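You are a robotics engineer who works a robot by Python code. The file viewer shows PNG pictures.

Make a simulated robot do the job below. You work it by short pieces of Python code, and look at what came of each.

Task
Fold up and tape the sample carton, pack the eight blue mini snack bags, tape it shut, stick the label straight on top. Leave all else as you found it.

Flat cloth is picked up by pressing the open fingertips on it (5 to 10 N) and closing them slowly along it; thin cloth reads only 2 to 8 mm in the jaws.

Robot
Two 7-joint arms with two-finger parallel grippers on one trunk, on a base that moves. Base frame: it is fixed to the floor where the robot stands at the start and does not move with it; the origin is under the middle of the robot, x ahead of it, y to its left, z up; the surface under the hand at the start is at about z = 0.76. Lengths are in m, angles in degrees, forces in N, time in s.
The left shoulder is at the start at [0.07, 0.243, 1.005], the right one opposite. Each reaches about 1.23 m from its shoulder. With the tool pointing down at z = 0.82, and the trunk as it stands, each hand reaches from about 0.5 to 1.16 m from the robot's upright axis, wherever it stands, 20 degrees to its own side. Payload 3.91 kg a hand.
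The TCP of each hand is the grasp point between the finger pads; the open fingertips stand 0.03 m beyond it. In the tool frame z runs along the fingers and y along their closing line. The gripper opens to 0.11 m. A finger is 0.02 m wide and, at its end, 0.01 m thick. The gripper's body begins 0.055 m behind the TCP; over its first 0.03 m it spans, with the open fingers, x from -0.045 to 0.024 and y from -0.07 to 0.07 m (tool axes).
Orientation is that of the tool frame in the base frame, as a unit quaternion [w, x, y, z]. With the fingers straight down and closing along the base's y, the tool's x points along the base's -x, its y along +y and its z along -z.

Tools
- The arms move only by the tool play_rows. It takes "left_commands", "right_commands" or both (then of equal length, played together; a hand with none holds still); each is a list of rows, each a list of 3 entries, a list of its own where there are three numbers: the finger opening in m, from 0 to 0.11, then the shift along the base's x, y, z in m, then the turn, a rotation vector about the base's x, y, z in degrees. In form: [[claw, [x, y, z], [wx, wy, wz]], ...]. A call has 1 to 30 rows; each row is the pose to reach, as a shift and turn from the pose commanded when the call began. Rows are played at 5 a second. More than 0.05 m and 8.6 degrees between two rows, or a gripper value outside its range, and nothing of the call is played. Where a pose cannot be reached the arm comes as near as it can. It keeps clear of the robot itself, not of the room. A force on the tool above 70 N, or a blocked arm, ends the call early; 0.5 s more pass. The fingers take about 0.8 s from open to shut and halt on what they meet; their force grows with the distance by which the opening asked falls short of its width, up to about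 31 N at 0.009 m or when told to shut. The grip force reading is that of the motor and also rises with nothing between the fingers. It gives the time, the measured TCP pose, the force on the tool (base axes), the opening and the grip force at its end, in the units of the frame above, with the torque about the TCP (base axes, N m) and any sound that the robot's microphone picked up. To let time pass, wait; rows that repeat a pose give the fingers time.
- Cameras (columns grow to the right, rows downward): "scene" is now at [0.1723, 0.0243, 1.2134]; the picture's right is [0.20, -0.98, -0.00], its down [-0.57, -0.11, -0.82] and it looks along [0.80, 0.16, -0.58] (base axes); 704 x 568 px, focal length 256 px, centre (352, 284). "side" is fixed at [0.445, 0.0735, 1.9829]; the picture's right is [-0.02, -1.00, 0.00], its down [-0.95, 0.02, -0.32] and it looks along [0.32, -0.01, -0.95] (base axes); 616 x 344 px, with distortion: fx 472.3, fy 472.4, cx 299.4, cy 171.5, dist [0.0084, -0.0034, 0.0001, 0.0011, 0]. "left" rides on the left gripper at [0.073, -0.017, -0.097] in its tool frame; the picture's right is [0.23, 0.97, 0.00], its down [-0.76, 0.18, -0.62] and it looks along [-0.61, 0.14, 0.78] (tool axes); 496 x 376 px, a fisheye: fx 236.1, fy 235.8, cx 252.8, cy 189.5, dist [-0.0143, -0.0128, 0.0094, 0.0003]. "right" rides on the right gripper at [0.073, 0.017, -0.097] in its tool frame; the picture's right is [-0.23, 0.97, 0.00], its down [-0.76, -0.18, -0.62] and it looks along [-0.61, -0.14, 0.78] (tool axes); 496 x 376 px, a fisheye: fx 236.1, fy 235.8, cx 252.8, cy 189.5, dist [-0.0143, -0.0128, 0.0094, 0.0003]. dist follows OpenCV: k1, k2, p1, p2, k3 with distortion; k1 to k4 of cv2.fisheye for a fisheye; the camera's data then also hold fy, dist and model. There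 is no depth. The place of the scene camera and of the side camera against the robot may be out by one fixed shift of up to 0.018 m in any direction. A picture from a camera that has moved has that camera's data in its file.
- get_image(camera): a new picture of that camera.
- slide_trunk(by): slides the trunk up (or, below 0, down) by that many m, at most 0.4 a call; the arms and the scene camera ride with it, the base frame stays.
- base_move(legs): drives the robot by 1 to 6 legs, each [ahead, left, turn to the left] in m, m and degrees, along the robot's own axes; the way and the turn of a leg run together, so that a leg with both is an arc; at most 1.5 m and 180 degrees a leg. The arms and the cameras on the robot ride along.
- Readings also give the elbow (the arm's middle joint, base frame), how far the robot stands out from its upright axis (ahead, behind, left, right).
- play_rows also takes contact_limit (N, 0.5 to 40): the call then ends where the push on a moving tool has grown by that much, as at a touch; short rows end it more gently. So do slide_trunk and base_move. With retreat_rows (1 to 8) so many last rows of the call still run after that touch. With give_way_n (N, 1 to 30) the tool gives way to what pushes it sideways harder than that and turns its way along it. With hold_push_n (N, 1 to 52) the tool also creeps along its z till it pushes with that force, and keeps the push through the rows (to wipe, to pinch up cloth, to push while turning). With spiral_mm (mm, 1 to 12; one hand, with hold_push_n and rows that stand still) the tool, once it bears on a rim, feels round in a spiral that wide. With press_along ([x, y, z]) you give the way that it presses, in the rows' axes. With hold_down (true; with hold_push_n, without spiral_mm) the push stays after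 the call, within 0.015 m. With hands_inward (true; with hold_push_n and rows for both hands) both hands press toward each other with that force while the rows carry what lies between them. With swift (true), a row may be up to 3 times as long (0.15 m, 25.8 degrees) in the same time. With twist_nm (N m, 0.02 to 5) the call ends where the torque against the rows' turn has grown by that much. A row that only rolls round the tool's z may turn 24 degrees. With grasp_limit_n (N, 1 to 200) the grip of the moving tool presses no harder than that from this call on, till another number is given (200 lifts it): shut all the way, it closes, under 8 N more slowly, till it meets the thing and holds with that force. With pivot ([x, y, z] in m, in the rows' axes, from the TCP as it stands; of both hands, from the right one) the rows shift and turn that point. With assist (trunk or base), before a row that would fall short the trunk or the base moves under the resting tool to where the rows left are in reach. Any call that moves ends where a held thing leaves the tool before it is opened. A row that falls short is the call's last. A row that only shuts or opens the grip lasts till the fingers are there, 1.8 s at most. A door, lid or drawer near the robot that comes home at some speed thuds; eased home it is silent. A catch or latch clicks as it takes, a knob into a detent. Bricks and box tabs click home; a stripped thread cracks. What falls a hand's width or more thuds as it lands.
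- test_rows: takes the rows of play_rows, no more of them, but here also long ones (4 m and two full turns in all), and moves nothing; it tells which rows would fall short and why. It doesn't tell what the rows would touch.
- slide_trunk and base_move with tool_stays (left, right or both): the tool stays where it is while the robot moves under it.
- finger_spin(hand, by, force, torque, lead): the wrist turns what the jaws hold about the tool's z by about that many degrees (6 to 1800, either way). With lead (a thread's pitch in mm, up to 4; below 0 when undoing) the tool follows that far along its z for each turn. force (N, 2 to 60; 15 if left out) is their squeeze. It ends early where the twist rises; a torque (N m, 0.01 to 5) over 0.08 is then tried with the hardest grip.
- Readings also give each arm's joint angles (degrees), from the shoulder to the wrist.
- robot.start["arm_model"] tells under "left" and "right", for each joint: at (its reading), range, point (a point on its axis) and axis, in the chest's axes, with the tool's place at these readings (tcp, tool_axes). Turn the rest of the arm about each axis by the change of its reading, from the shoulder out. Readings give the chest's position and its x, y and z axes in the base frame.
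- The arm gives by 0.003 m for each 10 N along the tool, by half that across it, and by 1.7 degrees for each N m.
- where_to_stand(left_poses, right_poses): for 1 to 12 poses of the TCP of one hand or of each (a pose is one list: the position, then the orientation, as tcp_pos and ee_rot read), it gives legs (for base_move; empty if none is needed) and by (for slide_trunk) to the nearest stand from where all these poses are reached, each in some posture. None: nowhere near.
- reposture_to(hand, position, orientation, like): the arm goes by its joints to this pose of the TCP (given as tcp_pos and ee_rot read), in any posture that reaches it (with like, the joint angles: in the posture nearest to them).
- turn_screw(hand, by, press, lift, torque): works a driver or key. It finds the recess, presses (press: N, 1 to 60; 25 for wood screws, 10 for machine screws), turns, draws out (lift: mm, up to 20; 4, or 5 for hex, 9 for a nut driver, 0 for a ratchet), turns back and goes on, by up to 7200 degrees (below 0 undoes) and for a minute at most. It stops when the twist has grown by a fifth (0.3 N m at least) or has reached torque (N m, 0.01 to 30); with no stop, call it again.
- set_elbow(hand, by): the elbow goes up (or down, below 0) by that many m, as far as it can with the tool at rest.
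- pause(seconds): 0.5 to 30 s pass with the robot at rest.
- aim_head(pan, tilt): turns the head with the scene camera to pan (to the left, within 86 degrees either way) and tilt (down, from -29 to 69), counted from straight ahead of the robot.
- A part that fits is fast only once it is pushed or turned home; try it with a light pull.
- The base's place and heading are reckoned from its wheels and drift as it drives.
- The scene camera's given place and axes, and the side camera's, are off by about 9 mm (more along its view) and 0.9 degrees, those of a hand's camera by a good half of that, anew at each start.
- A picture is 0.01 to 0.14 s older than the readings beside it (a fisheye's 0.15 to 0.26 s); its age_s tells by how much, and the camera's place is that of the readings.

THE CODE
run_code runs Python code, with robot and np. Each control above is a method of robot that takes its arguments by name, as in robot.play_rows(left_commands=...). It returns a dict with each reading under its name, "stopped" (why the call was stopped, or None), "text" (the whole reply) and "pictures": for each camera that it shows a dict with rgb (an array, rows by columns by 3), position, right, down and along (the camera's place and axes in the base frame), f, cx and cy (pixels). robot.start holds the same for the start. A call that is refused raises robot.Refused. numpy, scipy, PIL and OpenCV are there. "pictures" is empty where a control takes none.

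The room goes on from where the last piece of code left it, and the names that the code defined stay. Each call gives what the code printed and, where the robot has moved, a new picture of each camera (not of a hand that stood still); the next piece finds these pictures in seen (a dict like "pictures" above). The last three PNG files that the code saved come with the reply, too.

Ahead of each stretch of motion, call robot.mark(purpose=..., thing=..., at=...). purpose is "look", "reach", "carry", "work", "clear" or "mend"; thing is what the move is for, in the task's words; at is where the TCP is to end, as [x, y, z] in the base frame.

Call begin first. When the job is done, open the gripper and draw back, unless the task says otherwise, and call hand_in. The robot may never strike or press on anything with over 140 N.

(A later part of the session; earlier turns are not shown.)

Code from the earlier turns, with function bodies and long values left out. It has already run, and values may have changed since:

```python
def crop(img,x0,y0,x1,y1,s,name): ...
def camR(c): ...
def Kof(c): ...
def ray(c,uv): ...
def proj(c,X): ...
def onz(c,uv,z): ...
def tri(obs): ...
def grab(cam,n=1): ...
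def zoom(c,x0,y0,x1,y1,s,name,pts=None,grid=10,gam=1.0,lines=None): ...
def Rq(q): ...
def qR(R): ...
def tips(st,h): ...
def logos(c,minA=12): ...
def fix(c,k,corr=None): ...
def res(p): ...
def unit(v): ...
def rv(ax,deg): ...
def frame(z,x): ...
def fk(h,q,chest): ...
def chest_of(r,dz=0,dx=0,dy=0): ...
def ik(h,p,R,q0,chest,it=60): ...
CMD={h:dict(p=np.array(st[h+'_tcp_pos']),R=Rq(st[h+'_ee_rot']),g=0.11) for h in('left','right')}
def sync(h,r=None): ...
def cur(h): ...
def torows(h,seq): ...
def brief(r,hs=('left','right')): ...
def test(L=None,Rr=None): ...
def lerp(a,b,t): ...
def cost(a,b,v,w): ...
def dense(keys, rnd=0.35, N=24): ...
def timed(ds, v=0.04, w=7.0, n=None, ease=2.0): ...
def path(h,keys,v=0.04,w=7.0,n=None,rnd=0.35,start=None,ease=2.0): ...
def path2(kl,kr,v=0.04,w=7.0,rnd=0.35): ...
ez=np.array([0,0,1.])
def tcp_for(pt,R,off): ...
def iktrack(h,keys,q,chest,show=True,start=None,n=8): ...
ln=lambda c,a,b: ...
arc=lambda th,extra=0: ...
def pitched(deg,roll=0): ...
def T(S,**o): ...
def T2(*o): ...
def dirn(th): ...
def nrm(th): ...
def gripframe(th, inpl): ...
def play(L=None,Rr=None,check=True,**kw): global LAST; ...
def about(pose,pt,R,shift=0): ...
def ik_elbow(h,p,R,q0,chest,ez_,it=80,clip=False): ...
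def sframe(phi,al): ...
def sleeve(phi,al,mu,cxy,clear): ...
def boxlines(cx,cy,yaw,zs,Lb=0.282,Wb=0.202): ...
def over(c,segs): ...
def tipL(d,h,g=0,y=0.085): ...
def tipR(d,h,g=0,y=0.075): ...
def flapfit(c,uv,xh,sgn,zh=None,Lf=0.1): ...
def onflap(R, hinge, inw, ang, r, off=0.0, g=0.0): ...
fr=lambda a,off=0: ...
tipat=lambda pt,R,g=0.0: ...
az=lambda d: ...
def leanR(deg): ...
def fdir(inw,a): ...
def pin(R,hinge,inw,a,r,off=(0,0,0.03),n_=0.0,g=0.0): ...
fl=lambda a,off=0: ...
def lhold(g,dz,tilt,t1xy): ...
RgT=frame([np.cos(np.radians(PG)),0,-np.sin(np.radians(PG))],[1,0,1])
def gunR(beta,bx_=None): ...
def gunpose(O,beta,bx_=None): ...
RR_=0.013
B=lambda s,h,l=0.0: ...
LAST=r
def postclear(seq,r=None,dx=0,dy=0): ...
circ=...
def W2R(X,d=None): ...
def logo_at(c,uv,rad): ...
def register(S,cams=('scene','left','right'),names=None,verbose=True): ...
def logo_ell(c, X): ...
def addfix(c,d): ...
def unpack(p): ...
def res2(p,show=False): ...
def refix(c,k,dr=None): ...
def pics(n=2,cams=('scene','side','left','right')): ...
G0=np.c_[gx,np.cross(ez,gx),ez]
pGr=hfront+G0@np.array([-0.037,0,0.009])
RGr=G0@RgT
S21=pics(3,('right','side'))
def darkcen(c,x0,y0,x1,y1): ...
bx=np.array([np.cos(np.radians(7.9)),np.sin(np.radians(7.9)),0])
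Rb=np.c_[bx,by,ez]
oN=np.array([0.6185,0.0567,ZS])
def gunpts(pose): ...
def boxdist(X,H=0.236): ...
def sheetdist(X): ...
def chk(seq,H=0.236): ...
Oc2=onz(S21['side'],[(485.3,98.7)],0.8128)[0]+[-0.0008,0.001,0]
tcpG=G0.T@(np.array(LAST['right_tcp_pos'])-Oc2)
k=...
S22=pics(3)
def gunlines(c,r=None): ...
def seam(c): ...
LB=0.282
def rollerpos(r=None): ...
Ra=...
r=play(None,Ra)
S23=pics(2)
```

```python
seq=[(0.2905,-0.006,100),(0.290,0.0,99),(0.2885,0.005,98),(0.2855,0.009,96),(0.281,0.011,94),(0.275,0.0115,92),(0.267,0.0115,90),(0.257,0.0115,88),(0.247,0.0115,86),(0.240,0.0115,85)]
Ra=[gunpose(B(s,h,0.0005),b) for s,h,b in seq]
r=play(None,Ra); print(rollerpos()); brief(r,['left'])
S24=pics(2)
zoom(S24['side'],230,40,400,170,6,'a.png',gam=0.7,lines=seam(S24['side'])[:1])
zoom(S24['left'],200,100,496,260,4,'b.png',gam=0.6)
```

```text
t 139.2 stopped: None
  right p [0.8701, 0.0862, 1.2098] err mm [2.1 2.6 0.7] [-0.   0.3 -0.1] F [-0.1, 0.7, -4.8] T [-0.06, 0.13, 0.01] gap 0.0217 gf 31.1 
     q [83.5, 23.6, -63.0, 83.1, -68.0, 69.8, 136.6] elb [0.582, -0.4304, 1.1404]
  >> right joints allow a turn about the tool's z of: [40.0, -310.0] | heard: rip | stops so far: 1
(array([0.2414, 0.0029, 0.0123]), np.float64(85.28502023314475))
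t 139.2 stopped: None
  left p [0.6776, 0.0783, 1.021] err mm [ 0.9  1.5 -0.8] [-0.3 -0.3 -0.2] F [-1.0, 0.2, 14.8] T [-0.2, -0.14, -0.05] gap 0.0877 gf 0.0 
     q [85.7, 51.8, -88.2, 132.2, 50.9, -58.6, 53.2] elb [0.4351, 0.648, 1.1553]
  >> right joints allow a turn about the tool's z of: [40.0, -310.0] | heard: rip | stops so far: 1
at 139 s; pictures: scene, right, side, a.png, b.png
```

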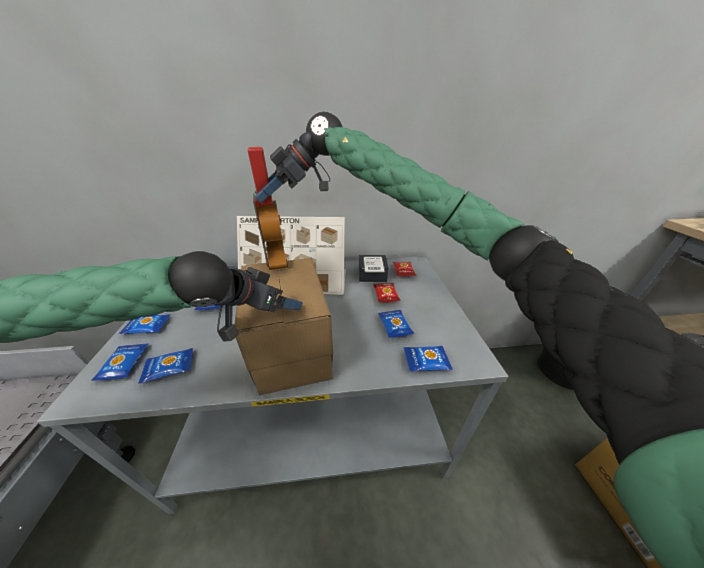

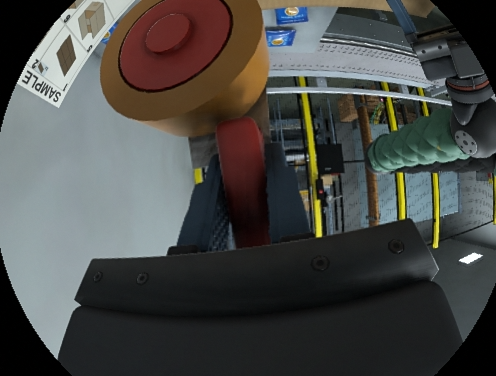

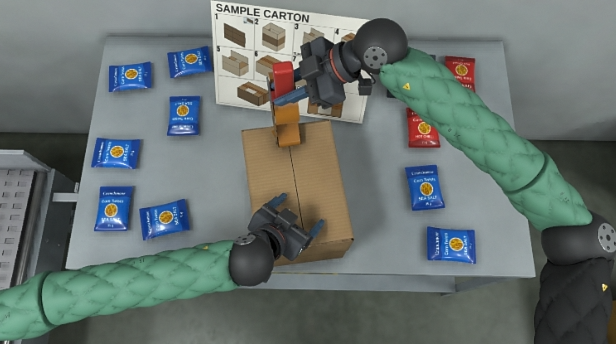

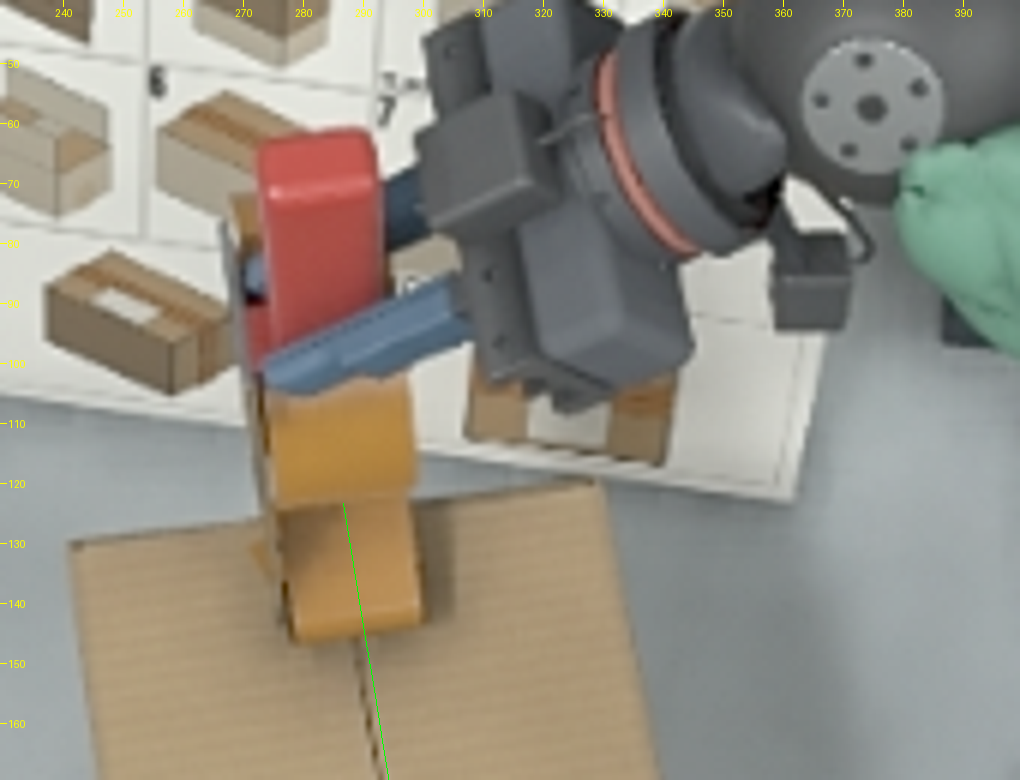

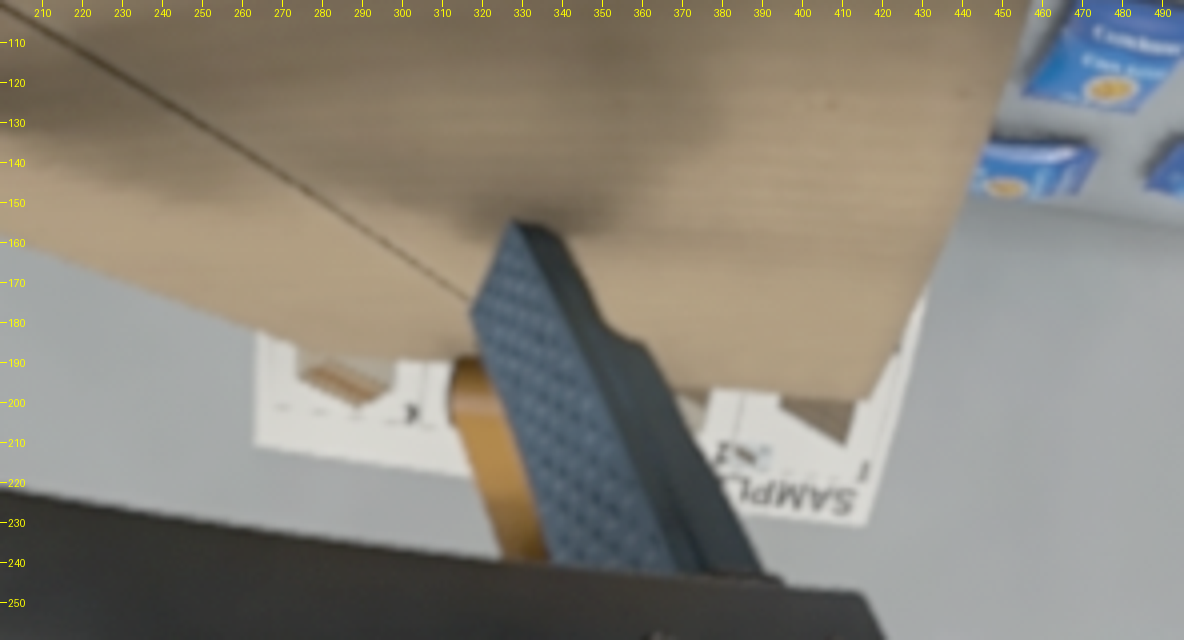

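```python
S24=pics(4)
zoom(S24['side'],255,105,320,160,16,'a.png',gam=0.8,grid=5)
zoom(S24['scene'],250,230,305,280,18,'b.png',gam=0.8,grid=5)
zoom(S24['left'],290,160,390,250,10,'c.png',gam=0.6,grid=5)
```

```text
at 139 s; pictures: a.png, b.png, c.png
```

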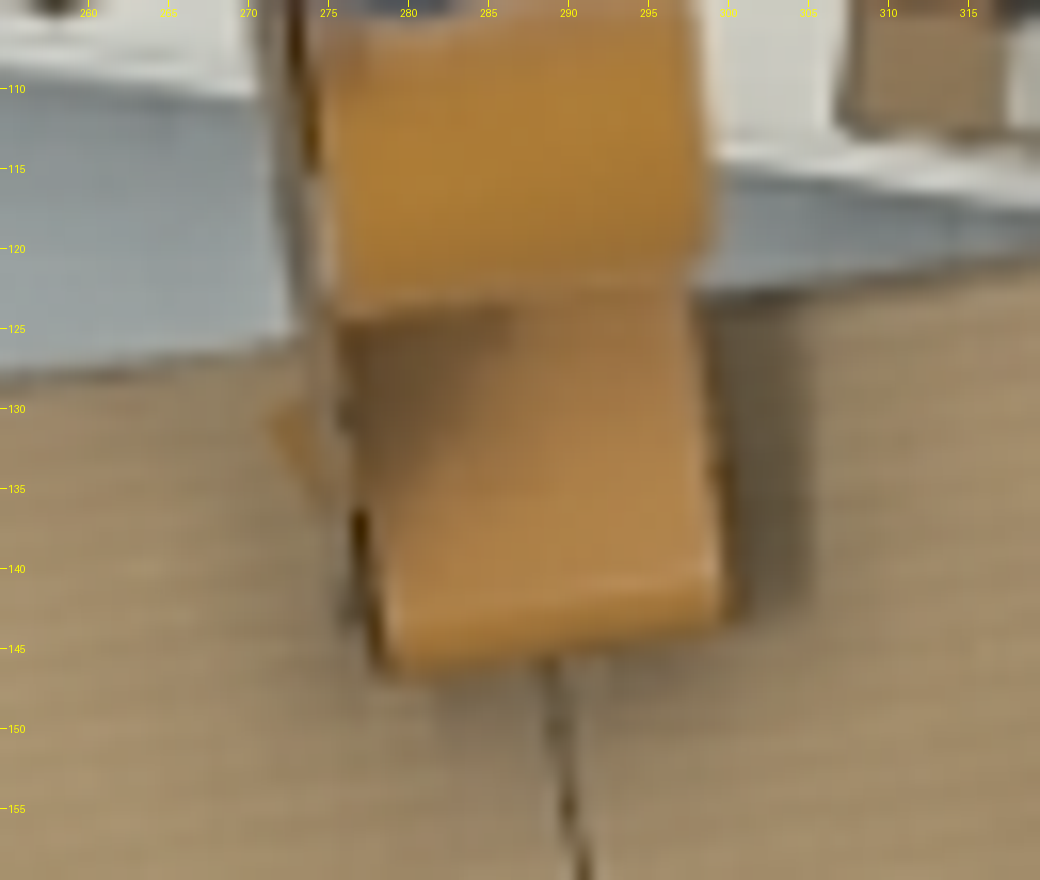

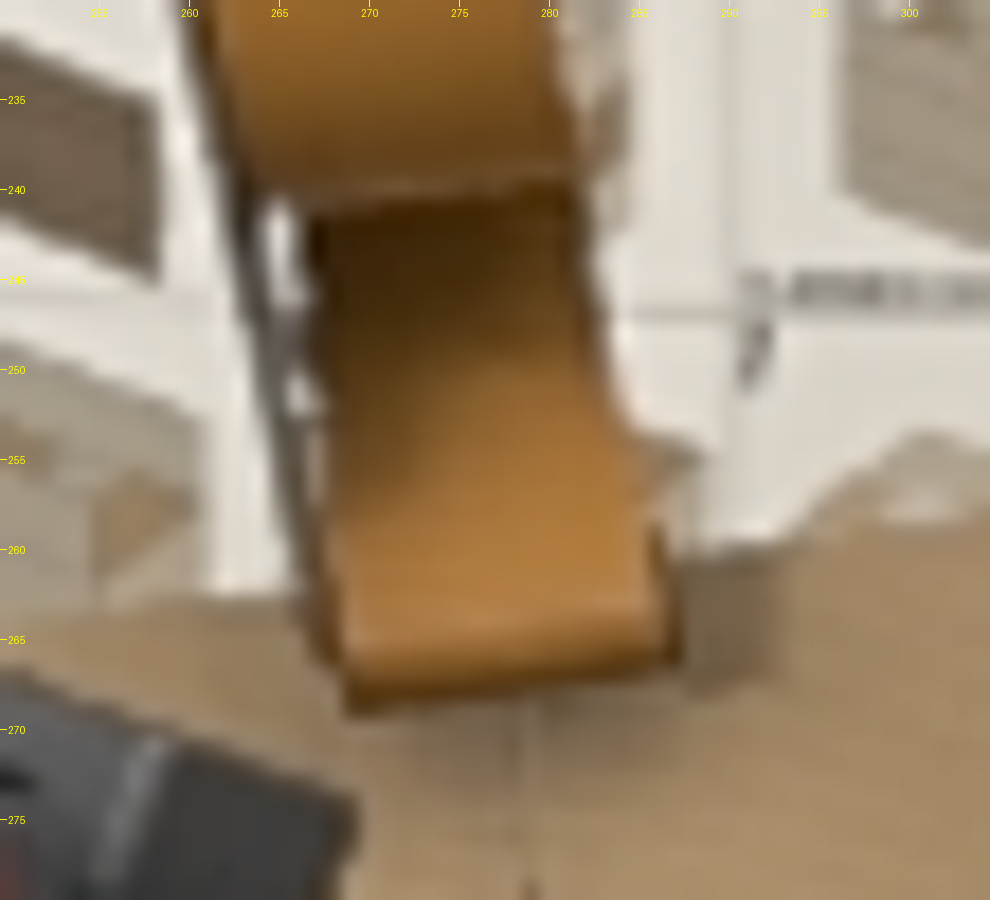

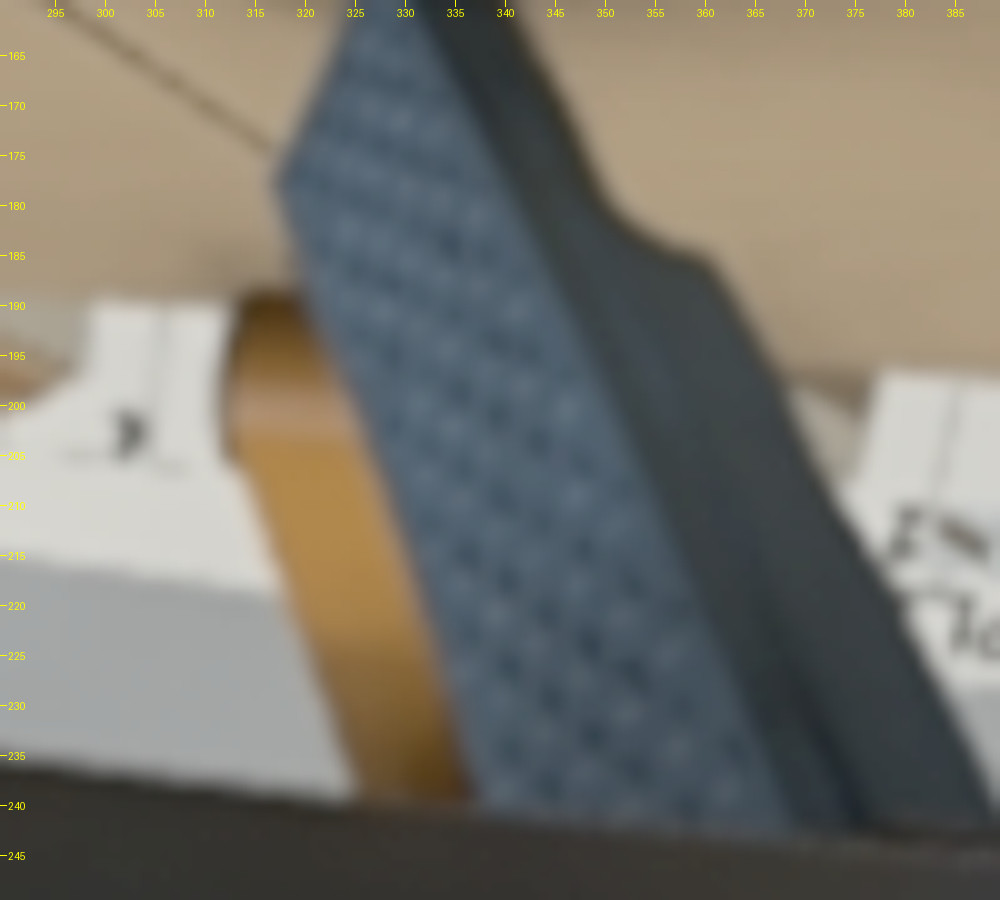

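```python
seq=[(0.240,0.009,85),(0.238,0.0075,85),(0.232,0.0075,84),(0.224,0.0075,83),(0.218,0.0075,82)]
Ra=[gunpose(B(s,h,-0.001),b) for s,h,b in seq]
r=play(None,Ra); print(rollerpos()); brief(r,['left'])
```

```text
t 140.8 stopped: None
  right p [0.8375, 0.0792, 1.2093] err mm [1.6 1.5 3.9] [ 0.2 -0.1 -0. ] F [1.2, -0.7, 5.7] T [0.06, 0.05, -0.02] gap 0.0217 gf 31.1 
     q [82.7, 26.5, -63.0, 89.6, -70.0, 67.0, 137.8] elb [0.5691, -0.4555, 1.1346]
  >> right joints allow a turn about the tool's z of: [100.0, -310.0] | heard: rip | stops so far: 1
(array([0.2202, 0.001 , 0.0115]), np.float64(81.8865535023087))
t 140.8 stopped: None
  left p [0.6777, 0.0789, 1.021] err mm [ 1.   2.1 -0.8] [-0.3 -0.4 -0.2] F [0.7, -0.5, 15.2] T [-0.18, -0.12, -0.03] gap 0.0877 gf 0.1 
     q [85.6, 51.9, -88.2, 132.1, 50.9, -58.4, 53.1] elb [0.4358, 0.6456, 1.156]
  >> right joints allow a turn about the tool's z of: [100.0, -310.0] | heard: rip | stops so far: 1
at 141 s; pictures: scene, right, side
```

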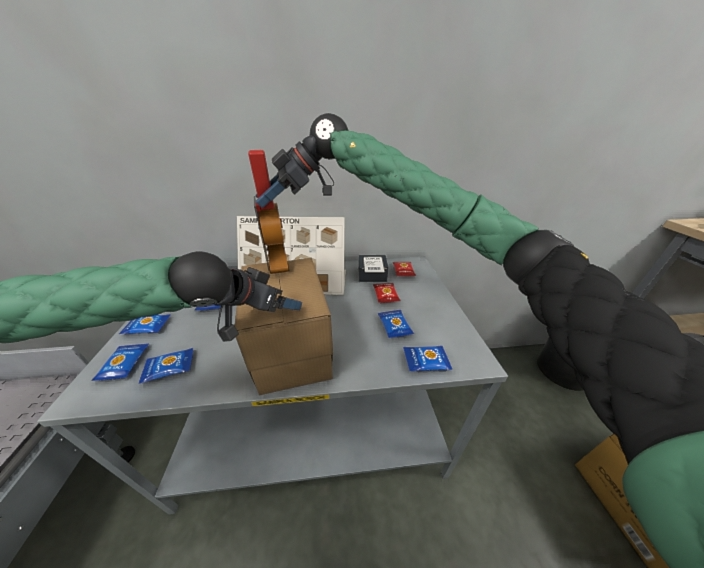

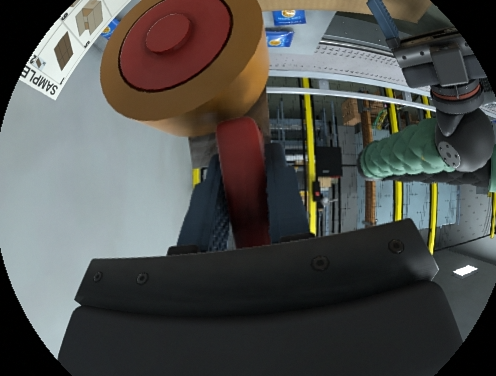

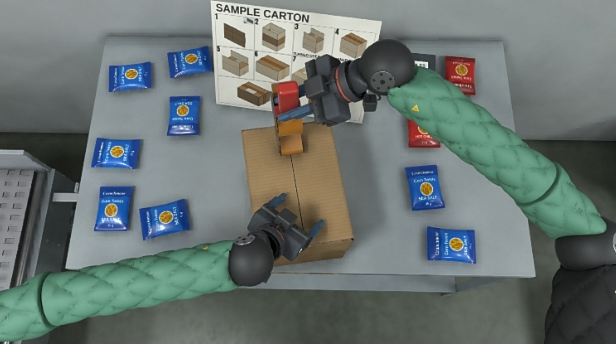

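```python
Ra=path('right',[gunpose(B(0.175,0.0075,-0.001),75),gunpose(B(0.135,0.007,-0.001),68)],v=0.012,w=3)
r=play(None,Ra); print(rollerpos()); brief(r,['left'])
S25=pics(3)
zoom(S25['side'],235,95,375,235,7,'a.png',gam=0.8)
zoom(S25['left'],200,100,496,260,4,'b.png',gam=0.6)
```

```text
t 144.0 stopped: None
  right p [0.7055, 0.0594, 1.2031] err mm [ 0.7 -0.1  4.3] [ 0.3 -1.2 -0.2] F [1.2, -0.2, 7.2] T [0.1, -0.64, 0.0] gap 0.0217 gf 30.8 
     q [80.1, 36.0, -62.7, 113.9, -84.0, 56.3, 145.9] elb [0.5233, -0.5367, 1.1203]
  >> right joints allow a turn about the tool's z of: [30.0, -310.0] | heard: rip, rip | stops so far: 1
(array([ 0.14  , -0.001 ,  0.0124]), np.float64(66.74750655407429))
t 144.0 stopped: None
  left p [0.6774, 0.0786, 1.0209] err mm [ 0.7  1.8 -0.9] [-0.3 -0.4 -0.2] F [0.4, 0.2, 17.3] T [-0.19, -0.17, 0.0] gap 0.0877 gf 0.0 
     q [85.5, 51.9, -88.2, 132.0, 50.8, -58.3, 53.0] elb [0.4358, 0.6456, 1.156]
  >> right joints allow a turn about the tool's z of: [30.0, -310.0] | heard: rip, rip | stops so far: 1
at 144 s; pictures: scene, right, side, a.png, b.png
```

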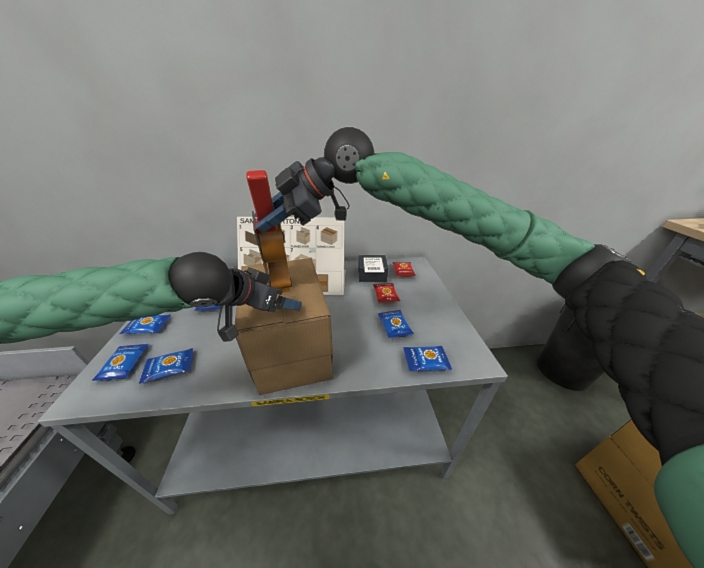

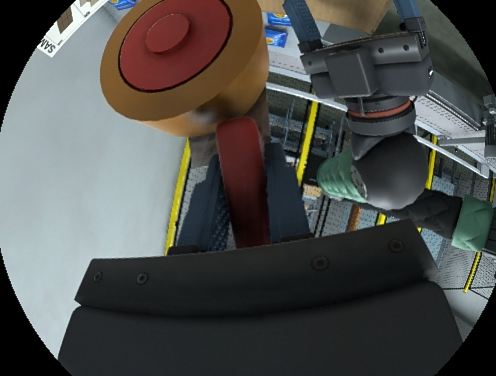

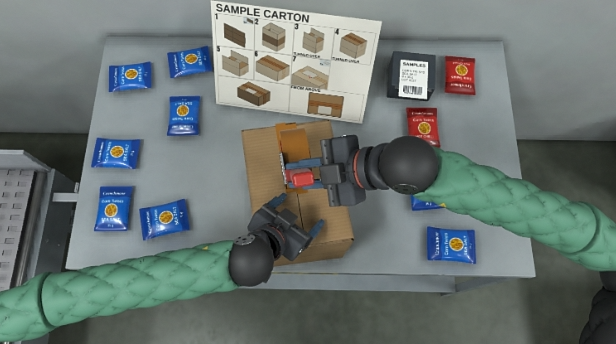

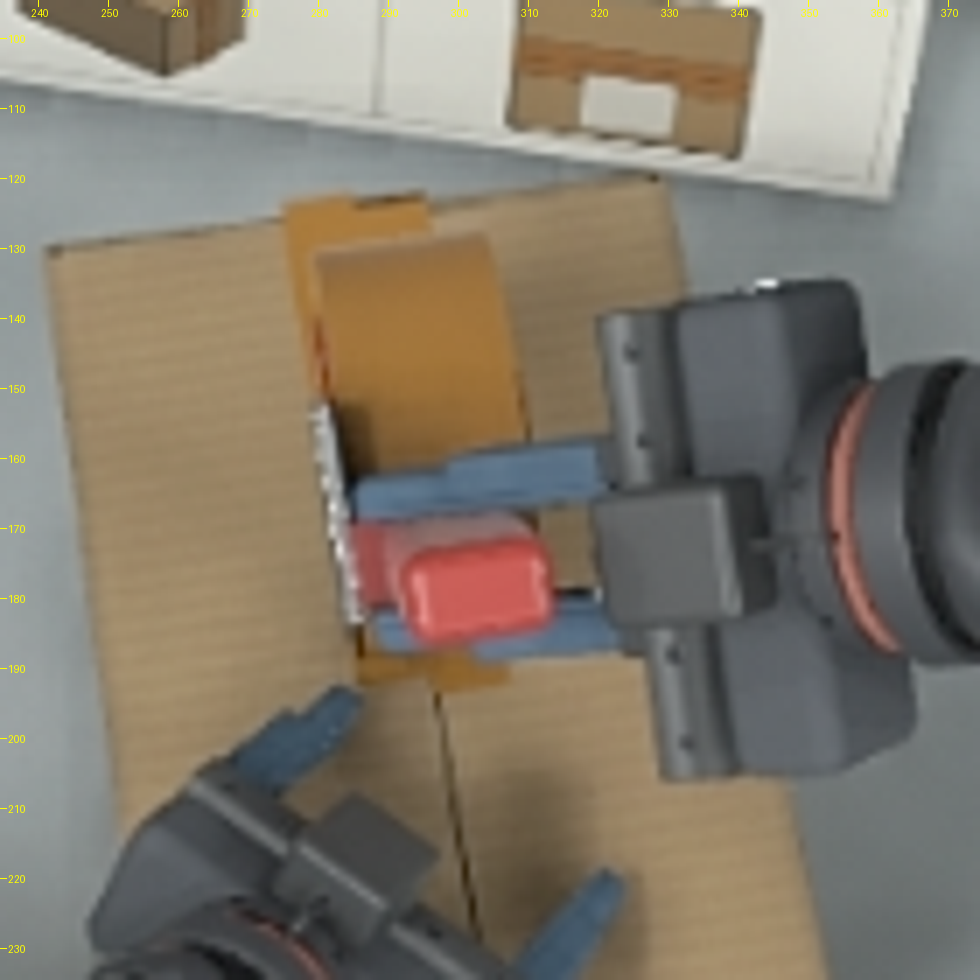

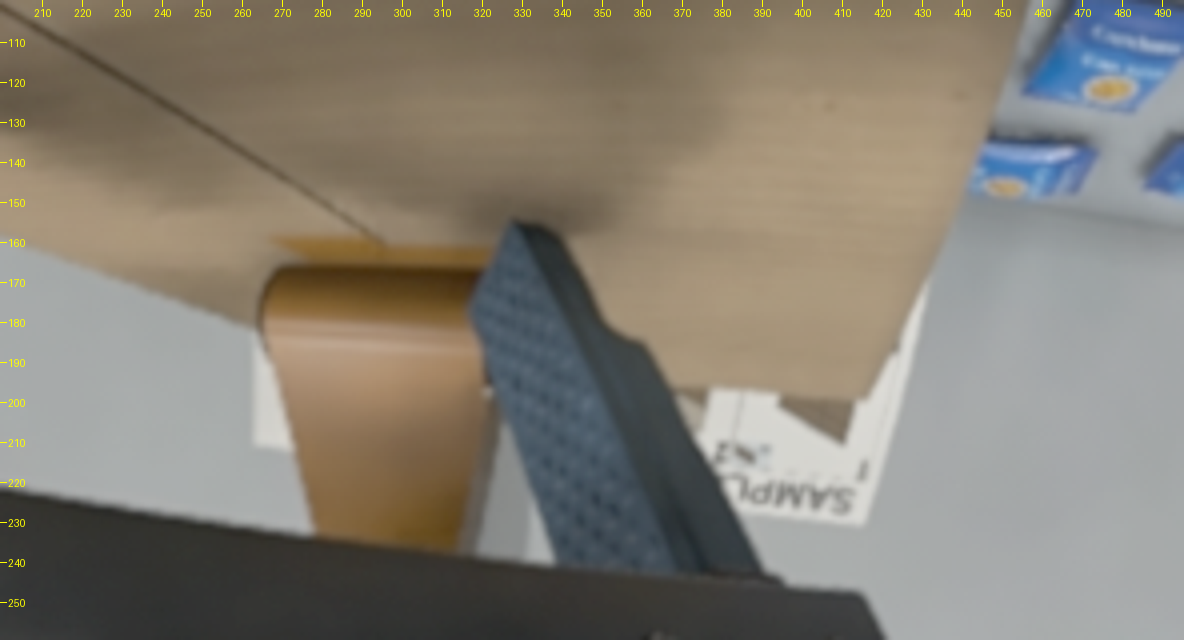

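```python
sync('left'); pl,Rl,_=cur('left')
t1n=B(0.115,0,0.072)
tgt=lhold(0.0,0.0,0,t1n); tgt=(tgt[0]+[0,0,pl[2]+0.004-tgt[0][2]],Rl,0.0); print(tgt[0],pl)
La=[(pl+ez*0.004,Rl,0.088)]+path('left',[tgt],start=(pl+ez*0.005,Rl,0.088),v=0.015,ease=1)
robot.mark(purpose='work',thing='sample carton, held beside the seam',at=[float(x) for x in tgt[0]])
r=play(La,None)
r=play([cur('left')]*6,None,hold_push_n=12,press_along=[0,0,-1],hold_down=True); brief(r,['right']); print(rollerpos())
seq=[gunpose(B(0.07,0.0068,-0.001),57),gunpose(B(0.012,0.006,-0.001),47)]
Ra=path('right',seq,v=0.012,w=3)
tail=[gunpose(B(-0.012,-0.06,-0.001),47),gunpose(B(-0.012,-0.06,-0.001),70)]
test(None,Ra+tail); print(postclear(Ra+tail))
```

```text
[0.7082 0.1483 1.0249] [0.6774 0.0786 1.0209]
t 146.0 stopped: None
  left p [0.7065, 0.1459, 1.0201] err mm [-1.7 -2.4 -4.8] [ 0.6  0.4 -0.1] F [0.8, -0.1, 8.3] T [-0.06, -0.08, -0.05] gap 0.0 gf 21.9 
     q [86.1, 58.6, -88.6, 128.8, 57.3, -52.8, 42.9] elb [0.3846, 0.6837, 1.1617]
  >> left joints allow a turn about the tool's z of: [250.0, -140.0] | stops so far: 1
t 147.3 stopped: None
  left p [0.7066, 0.1462, 1.0199] err mm [-1.6 -2.1 -5. ] [0.5 0.2 0. ] F [0.1, 1.2, 10.7] T [-0.09, -0.1, 0.01] gap 0.0 gf 21.2 
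     q [86.0, 58.7, -88.5, 128.8, 57.2, -52.7, 42.9] elb [0.3855, 0.6842, 1.1646]
  >> left joints allow a turn about the tool's z of: [250.0, -140.0] | stops so far: 1
t 147.3 stopped: None
  right p [0.7053, 0.0612, 1.2041] err mm [0.5 1.7 5.3] [ 0.3 -0.9 -0.2] F [0.1, -0.3, 8.4] T [0.17, -0.38, 0.02] gap 0.0217 gf 30.8 
     q [80.0, 36.0, -62.7, 113.9, -83.7, 56.4, 146.0] elb [0.5267, -0.5314, 1.119]
  >> left joints allow a turn about the tool's z of: [250.0, -140.0] | stops so far: 1
(array([0.1391, 0.0011, 0.0131]), np.float64(67.03241685183443))
right hand would fall short: row 20 (row 20: joint 4 at its end (1 is at the shoulder); short by 0.035 m and 0.0 degrees; another posture of the arm reaches the last pose; with assist the robot looks for a place from which the rows are in reach)
0.171
at 147 s; pictures: scene, left, side
```

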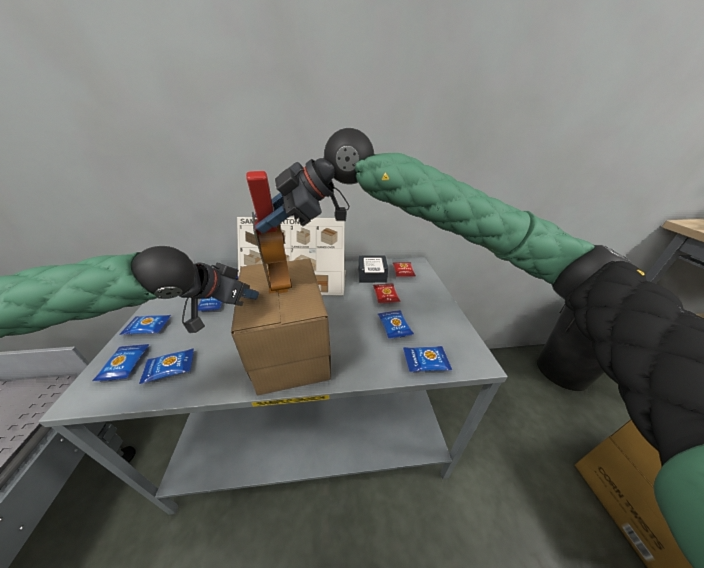

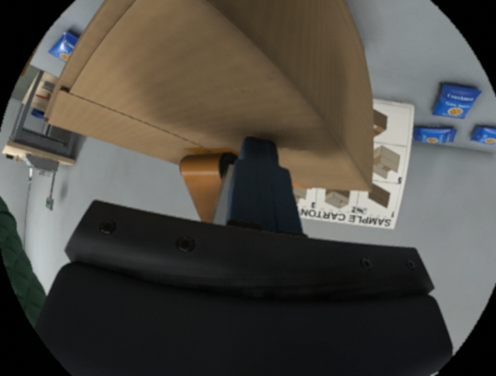

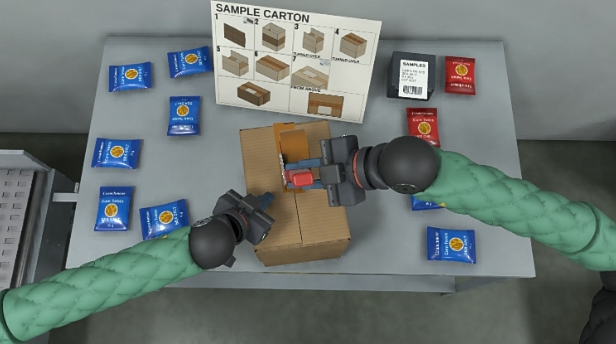

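```python
robot.mark(purpose='work',thing='tape along the bottom seam',at=[float(x) for x in gunpose(B(-0.012,-0.06,0),47)[0]])
r=robot.slide_trunk(by=0.15,tool_stays='both'); LAST=r; brief(r); print(rollerpos(),r['chest position'])
S26=pics(3)
zoom(S26['side'],230,110,370,275,6,'a.png',gam=0.8,lines=seam(S26['side']))
zoom(S26['scene'],225,270,350,430,6,'b.png',gam=0.8,lines=seam(S26['scene']))
```

```text
t 150.0 stopped: None
  left p [0.7069, 0.1461, 1.0198] err mm [-1.3 -2.2 -5.1] [ 0.5  0.2 -0.1] F [0.6, -0.8, 15.8] T [-0.11, -0.21, 0.01] gap 0.0 gf 21.3 
     q [73.9, 57.3, -92.7, 125.3, 40.2, -45.5, 47.6] elb [0.3821, 0.6792, 1.2378]
  right p [0.7056, 0.0614, 1.204] err mm [0.8 1.9 5.2] [ 0.3 -0.9 -0.2] F [-0.2, 1.3, 10.6] T [0.18, -0.46, 0.03] gap 0.0217 gf 30.9 
     q [70.1, 38.0, -67.9, 115.6, -91.4, 49.0, 141.2] elb [0.4997, -0.5508, 1.1913]
  >> stops so far: 1
(array([0.1394, 0.0013, 0.013 ]), np.float64(67.03241685183443)) [0.0127, 0.001, 1.3296]
at 150 s; pictures: scene, side, a.png, b.png
```

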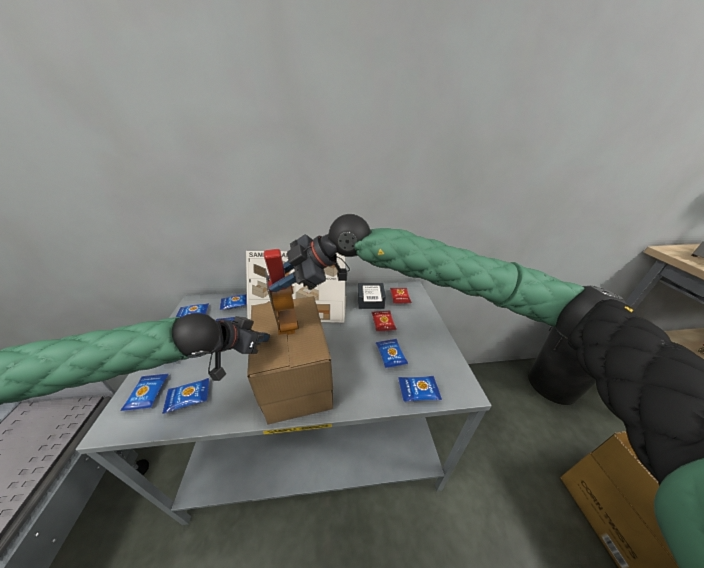

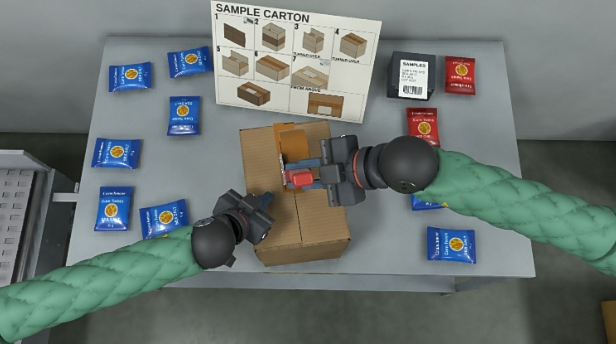

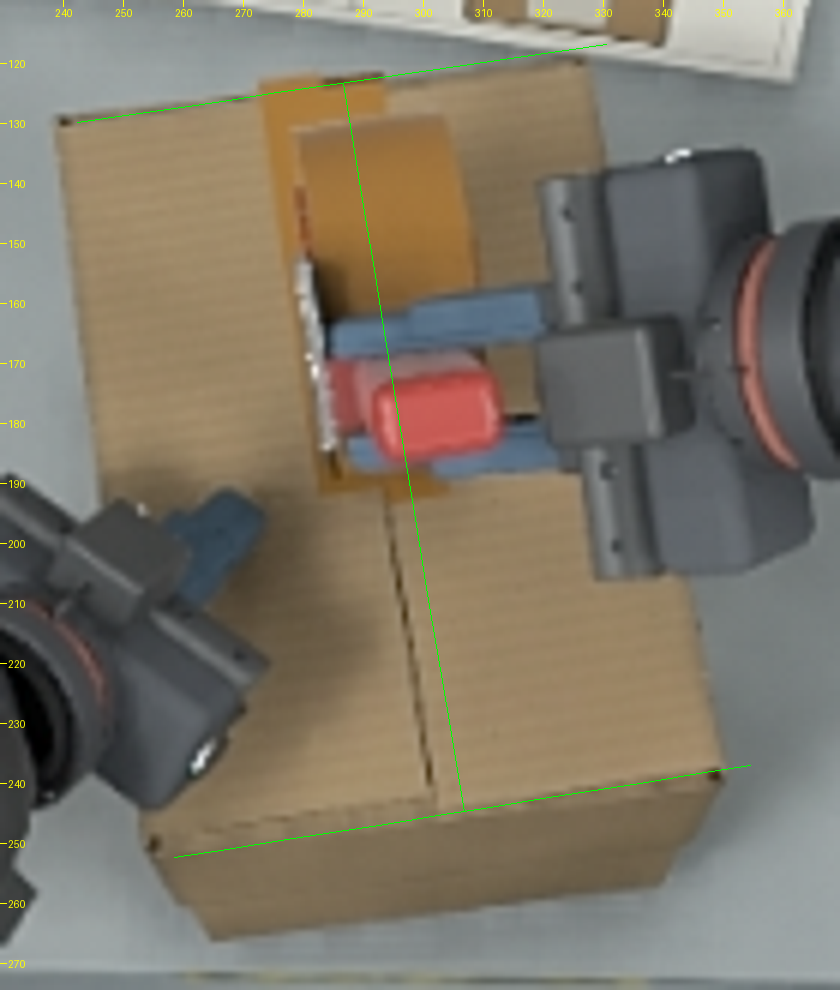

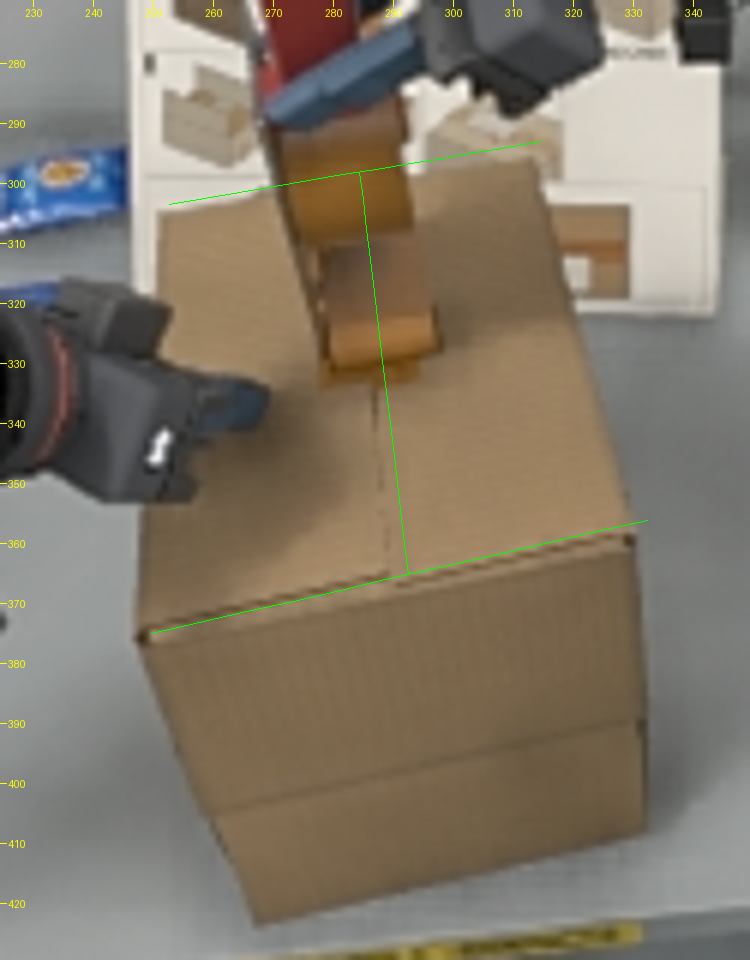

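```python
Ra=path('right',[gunpose(B(0.075,0.008,0.006),54),gunpose(B(0.010,0.0065,0.008),42)],v=0.013,w=3,ease=1)
Ra+=[gunpose(B(s,h,0.008),42) for s,h in((0.002,0.006),(-0.003,0.004),(-0.006,0.0),(-0.0075,-0.006),(-0.0075,-0.013),(-0.0075,-0.021),(-0.0075,-0.03),(-0.0075,-0.039),(-0.0075,-0.047),(-0.0075,-0.052))]
print(len(Ra),postclear(Ra))
r=play(None,Ra); print(rollerpos()); brief(r,['left'])
S27=pics(3)
zoom(S27['side'],230,110,380,300,5.5,'a.png',gam=0.8)
zoom(S27['scene'],225,270,375,430,6,'b.png',gam=0.8)
zoom(S27['left'],0,0,300,240,3.5,'c.png',gam=0.6,grid=20)
```

```text
28 0.149
Traceback (most recent call last):
  File "code77", line 5, in <module>
    r=play(None,Ra); print(rollerpos()); brief(r,['left'])
  File "code25", line 15, in play
    if 'every row is in reach' not in t: raise RuntimeError(t)
                                         ^^^^^^^^^^^^^^^^^^^^^
RuntimeError: right hand would fall short: row 19, 20, 21, 22, 23, 24, 25, 26 (row 19: joint 4 at its end (1 is at the shoulder); short by 0.009 m and 0.0 degrees; another posture of the arm reaches the last pose; with assist the robot looks for a place from which the rows are in reach)
at 150 s; pictures: scene, side
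```

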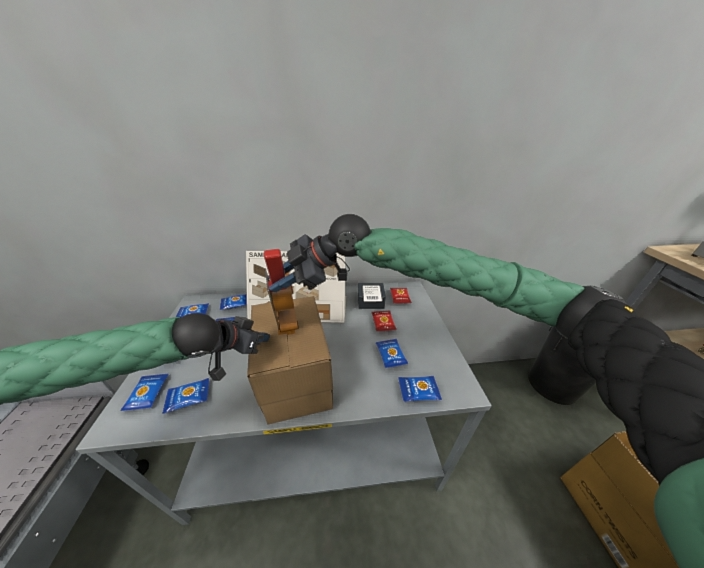

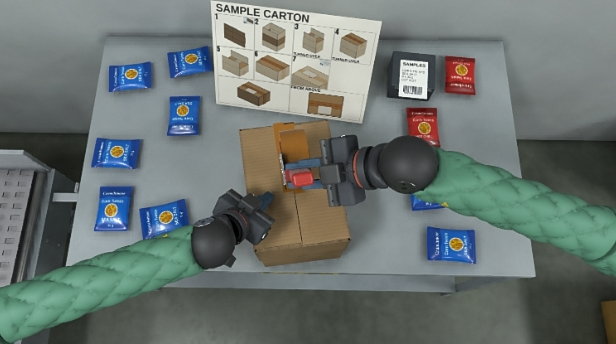

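```python
def endrun(be,bw):
    Ra=path('right',[gunpose(B(0.075,0.008,0.006),56),gunpose(B(0.010,0.0068,0.008),be-1.5)],v=0.013,w=3,ease=1)
    Ra+=[gunpose(B(s,h,0.008),np.interp(h,[-0.052,0.0,0.006],[bw,be,be-1])) for s,h in((0.002,0.006),(-0.003,0.004),(-0.006,0.0),(-0.0075,-0.006),(-0.0075,-0.013),(-0.0075,-0.021),(-0.0075,-0.03),(-0.0075,-0.039),(-0.0075,-0.047),(-0.0075,-0.052))]
    return Ra
for be,bw in((44,42),(46,43),(47,44),(48,45)):
    print(be,bw); test(None,endrun(be,bw))
```

```text
44 42
right hand would fall short: row 19, 20, 21, 22, 23, 24, 25, 26 (row 19: joint 4 at its end (1 is at the shoulder); short by 0.006 m and 0.0 degrees; another posture of the arm reaches the last pose; with assist the robot looks for a place from which the rows are in reach)
46 43
right hand would fall short: row 21, 22 (row 21: joint 4 at its end (1 is at the shoulder); short by 0.007 m and 0.0 degrees; another posture of the arm reaches the last pose; with assist the robot looks for a place from which the rows are in reach)
47 44
every row is in reach
48 45
every row is in reach
at 150 s; pictures: scene, side
```

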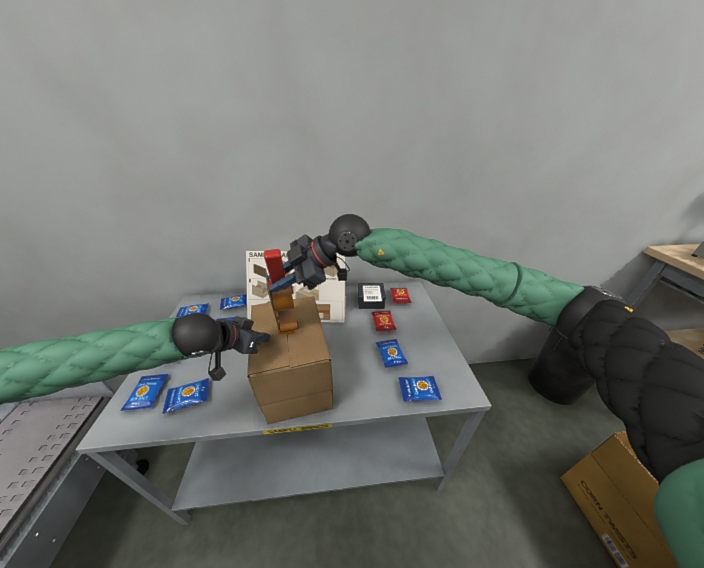

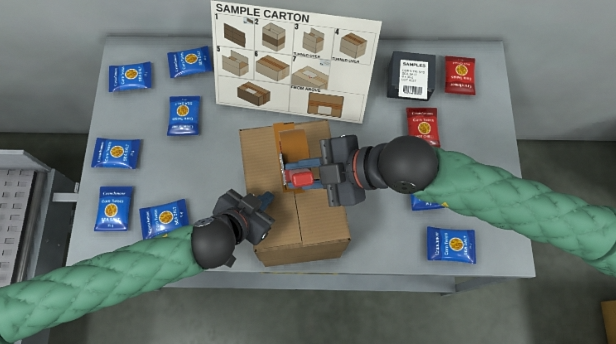

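```python
r=robot.slide_trunk(by=0.08,tool_stays='both'); LAST=r; brief(r); print(rollerpos())
Ra=endrun(43,42)
r=play(None,Ra); print(rollerpos()); brief(r,['left'])
S27=pics(3)
zoom(S27['side'],230,110,380,300,5.5,'a.png',gam=0.8)
zoom(S27['scene'],225,290,375,450,6,'b.png',gam=0.8)
zoom(S27['left'],0,0,300,240,3.5,'c.png',gam=0.6,grid=20)
```

```text
t 151.9 stopped: None
  left p [0.7069, 0.1468, 1.0209] err mm [-1.3 -1.5 -4. ] [0.5 0.2 0. ] F [-0.1, -0.8, 11.6] T [-0.1, -0.09, -0.02] gap 0.0 gf 21.0 
     q [66.9, 55.6, -93.6, 121.2, 31.8, -41.7, 49.9] elb [0.3792, 0.6687, 1.2782]
  right p [0.7056, 0.0617, 1.204] err mm [0.8 2.2 5.2] [ 0.2 -1.1 -0.1] F [0.1, 0.5, 7.1] T [0.13, -0.43, 0.05] gap 0.0217 gf 31.3 
     q [64.7, 38.4, -70.7, 114.6, -95.1, 45.0, 137.7] elb [0.4796, -0.5518, 1.2336]
  >> stops so far: 1
(array([0.1399, 0.0013, 0.0132]), np.float64(66.89021209653743))
t 157.9 stopped: None
  right p [0.4818, 0.0397, 1.1036] err mm [0.4 2.1 5.3] [ 0.6 -3.6  0.7] F [-2.2, 1.0, 8.1] T [0.26, -1.82, 0.18] gap 0.0318 gf 30.9 
     q [30.0, 44.5, -63.1, 140.1, -148.5, 39.1, 139.7] elb [0.2896, -0.5971, 1.0632]
  >> right joints allow a turn about the tool's z of: [80.0, -340.0] | heard: rip, rip, rip | stops so far: 1
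(array([ 0.0026,  0.0121, -0.0381]), np.float64(38.38146364192062))
t 157.9 stopped: None
  left p [0.7072, 0.1465, 1.0209] err mm [-1.  -1.8 -4. ] [ 0.5  0.3 -0.1] F [0.5, -0.4, 11.5] T [-0.12, -0.14, -0.01] gap 0.0 gf 21.8 
     q [67.0, 55.4, -93.6, 120.9, 32.1, -41.6, 49.7] elb [0.3865, 0.6656, 1.2763]
  >> right joints allow a turn about the tool's z of: [80.0, -340.0] | heard: rip, rip, rip | stops so far: 1
at 158 s; pictures: scene, right, side, a.png, b.png, c.png
```

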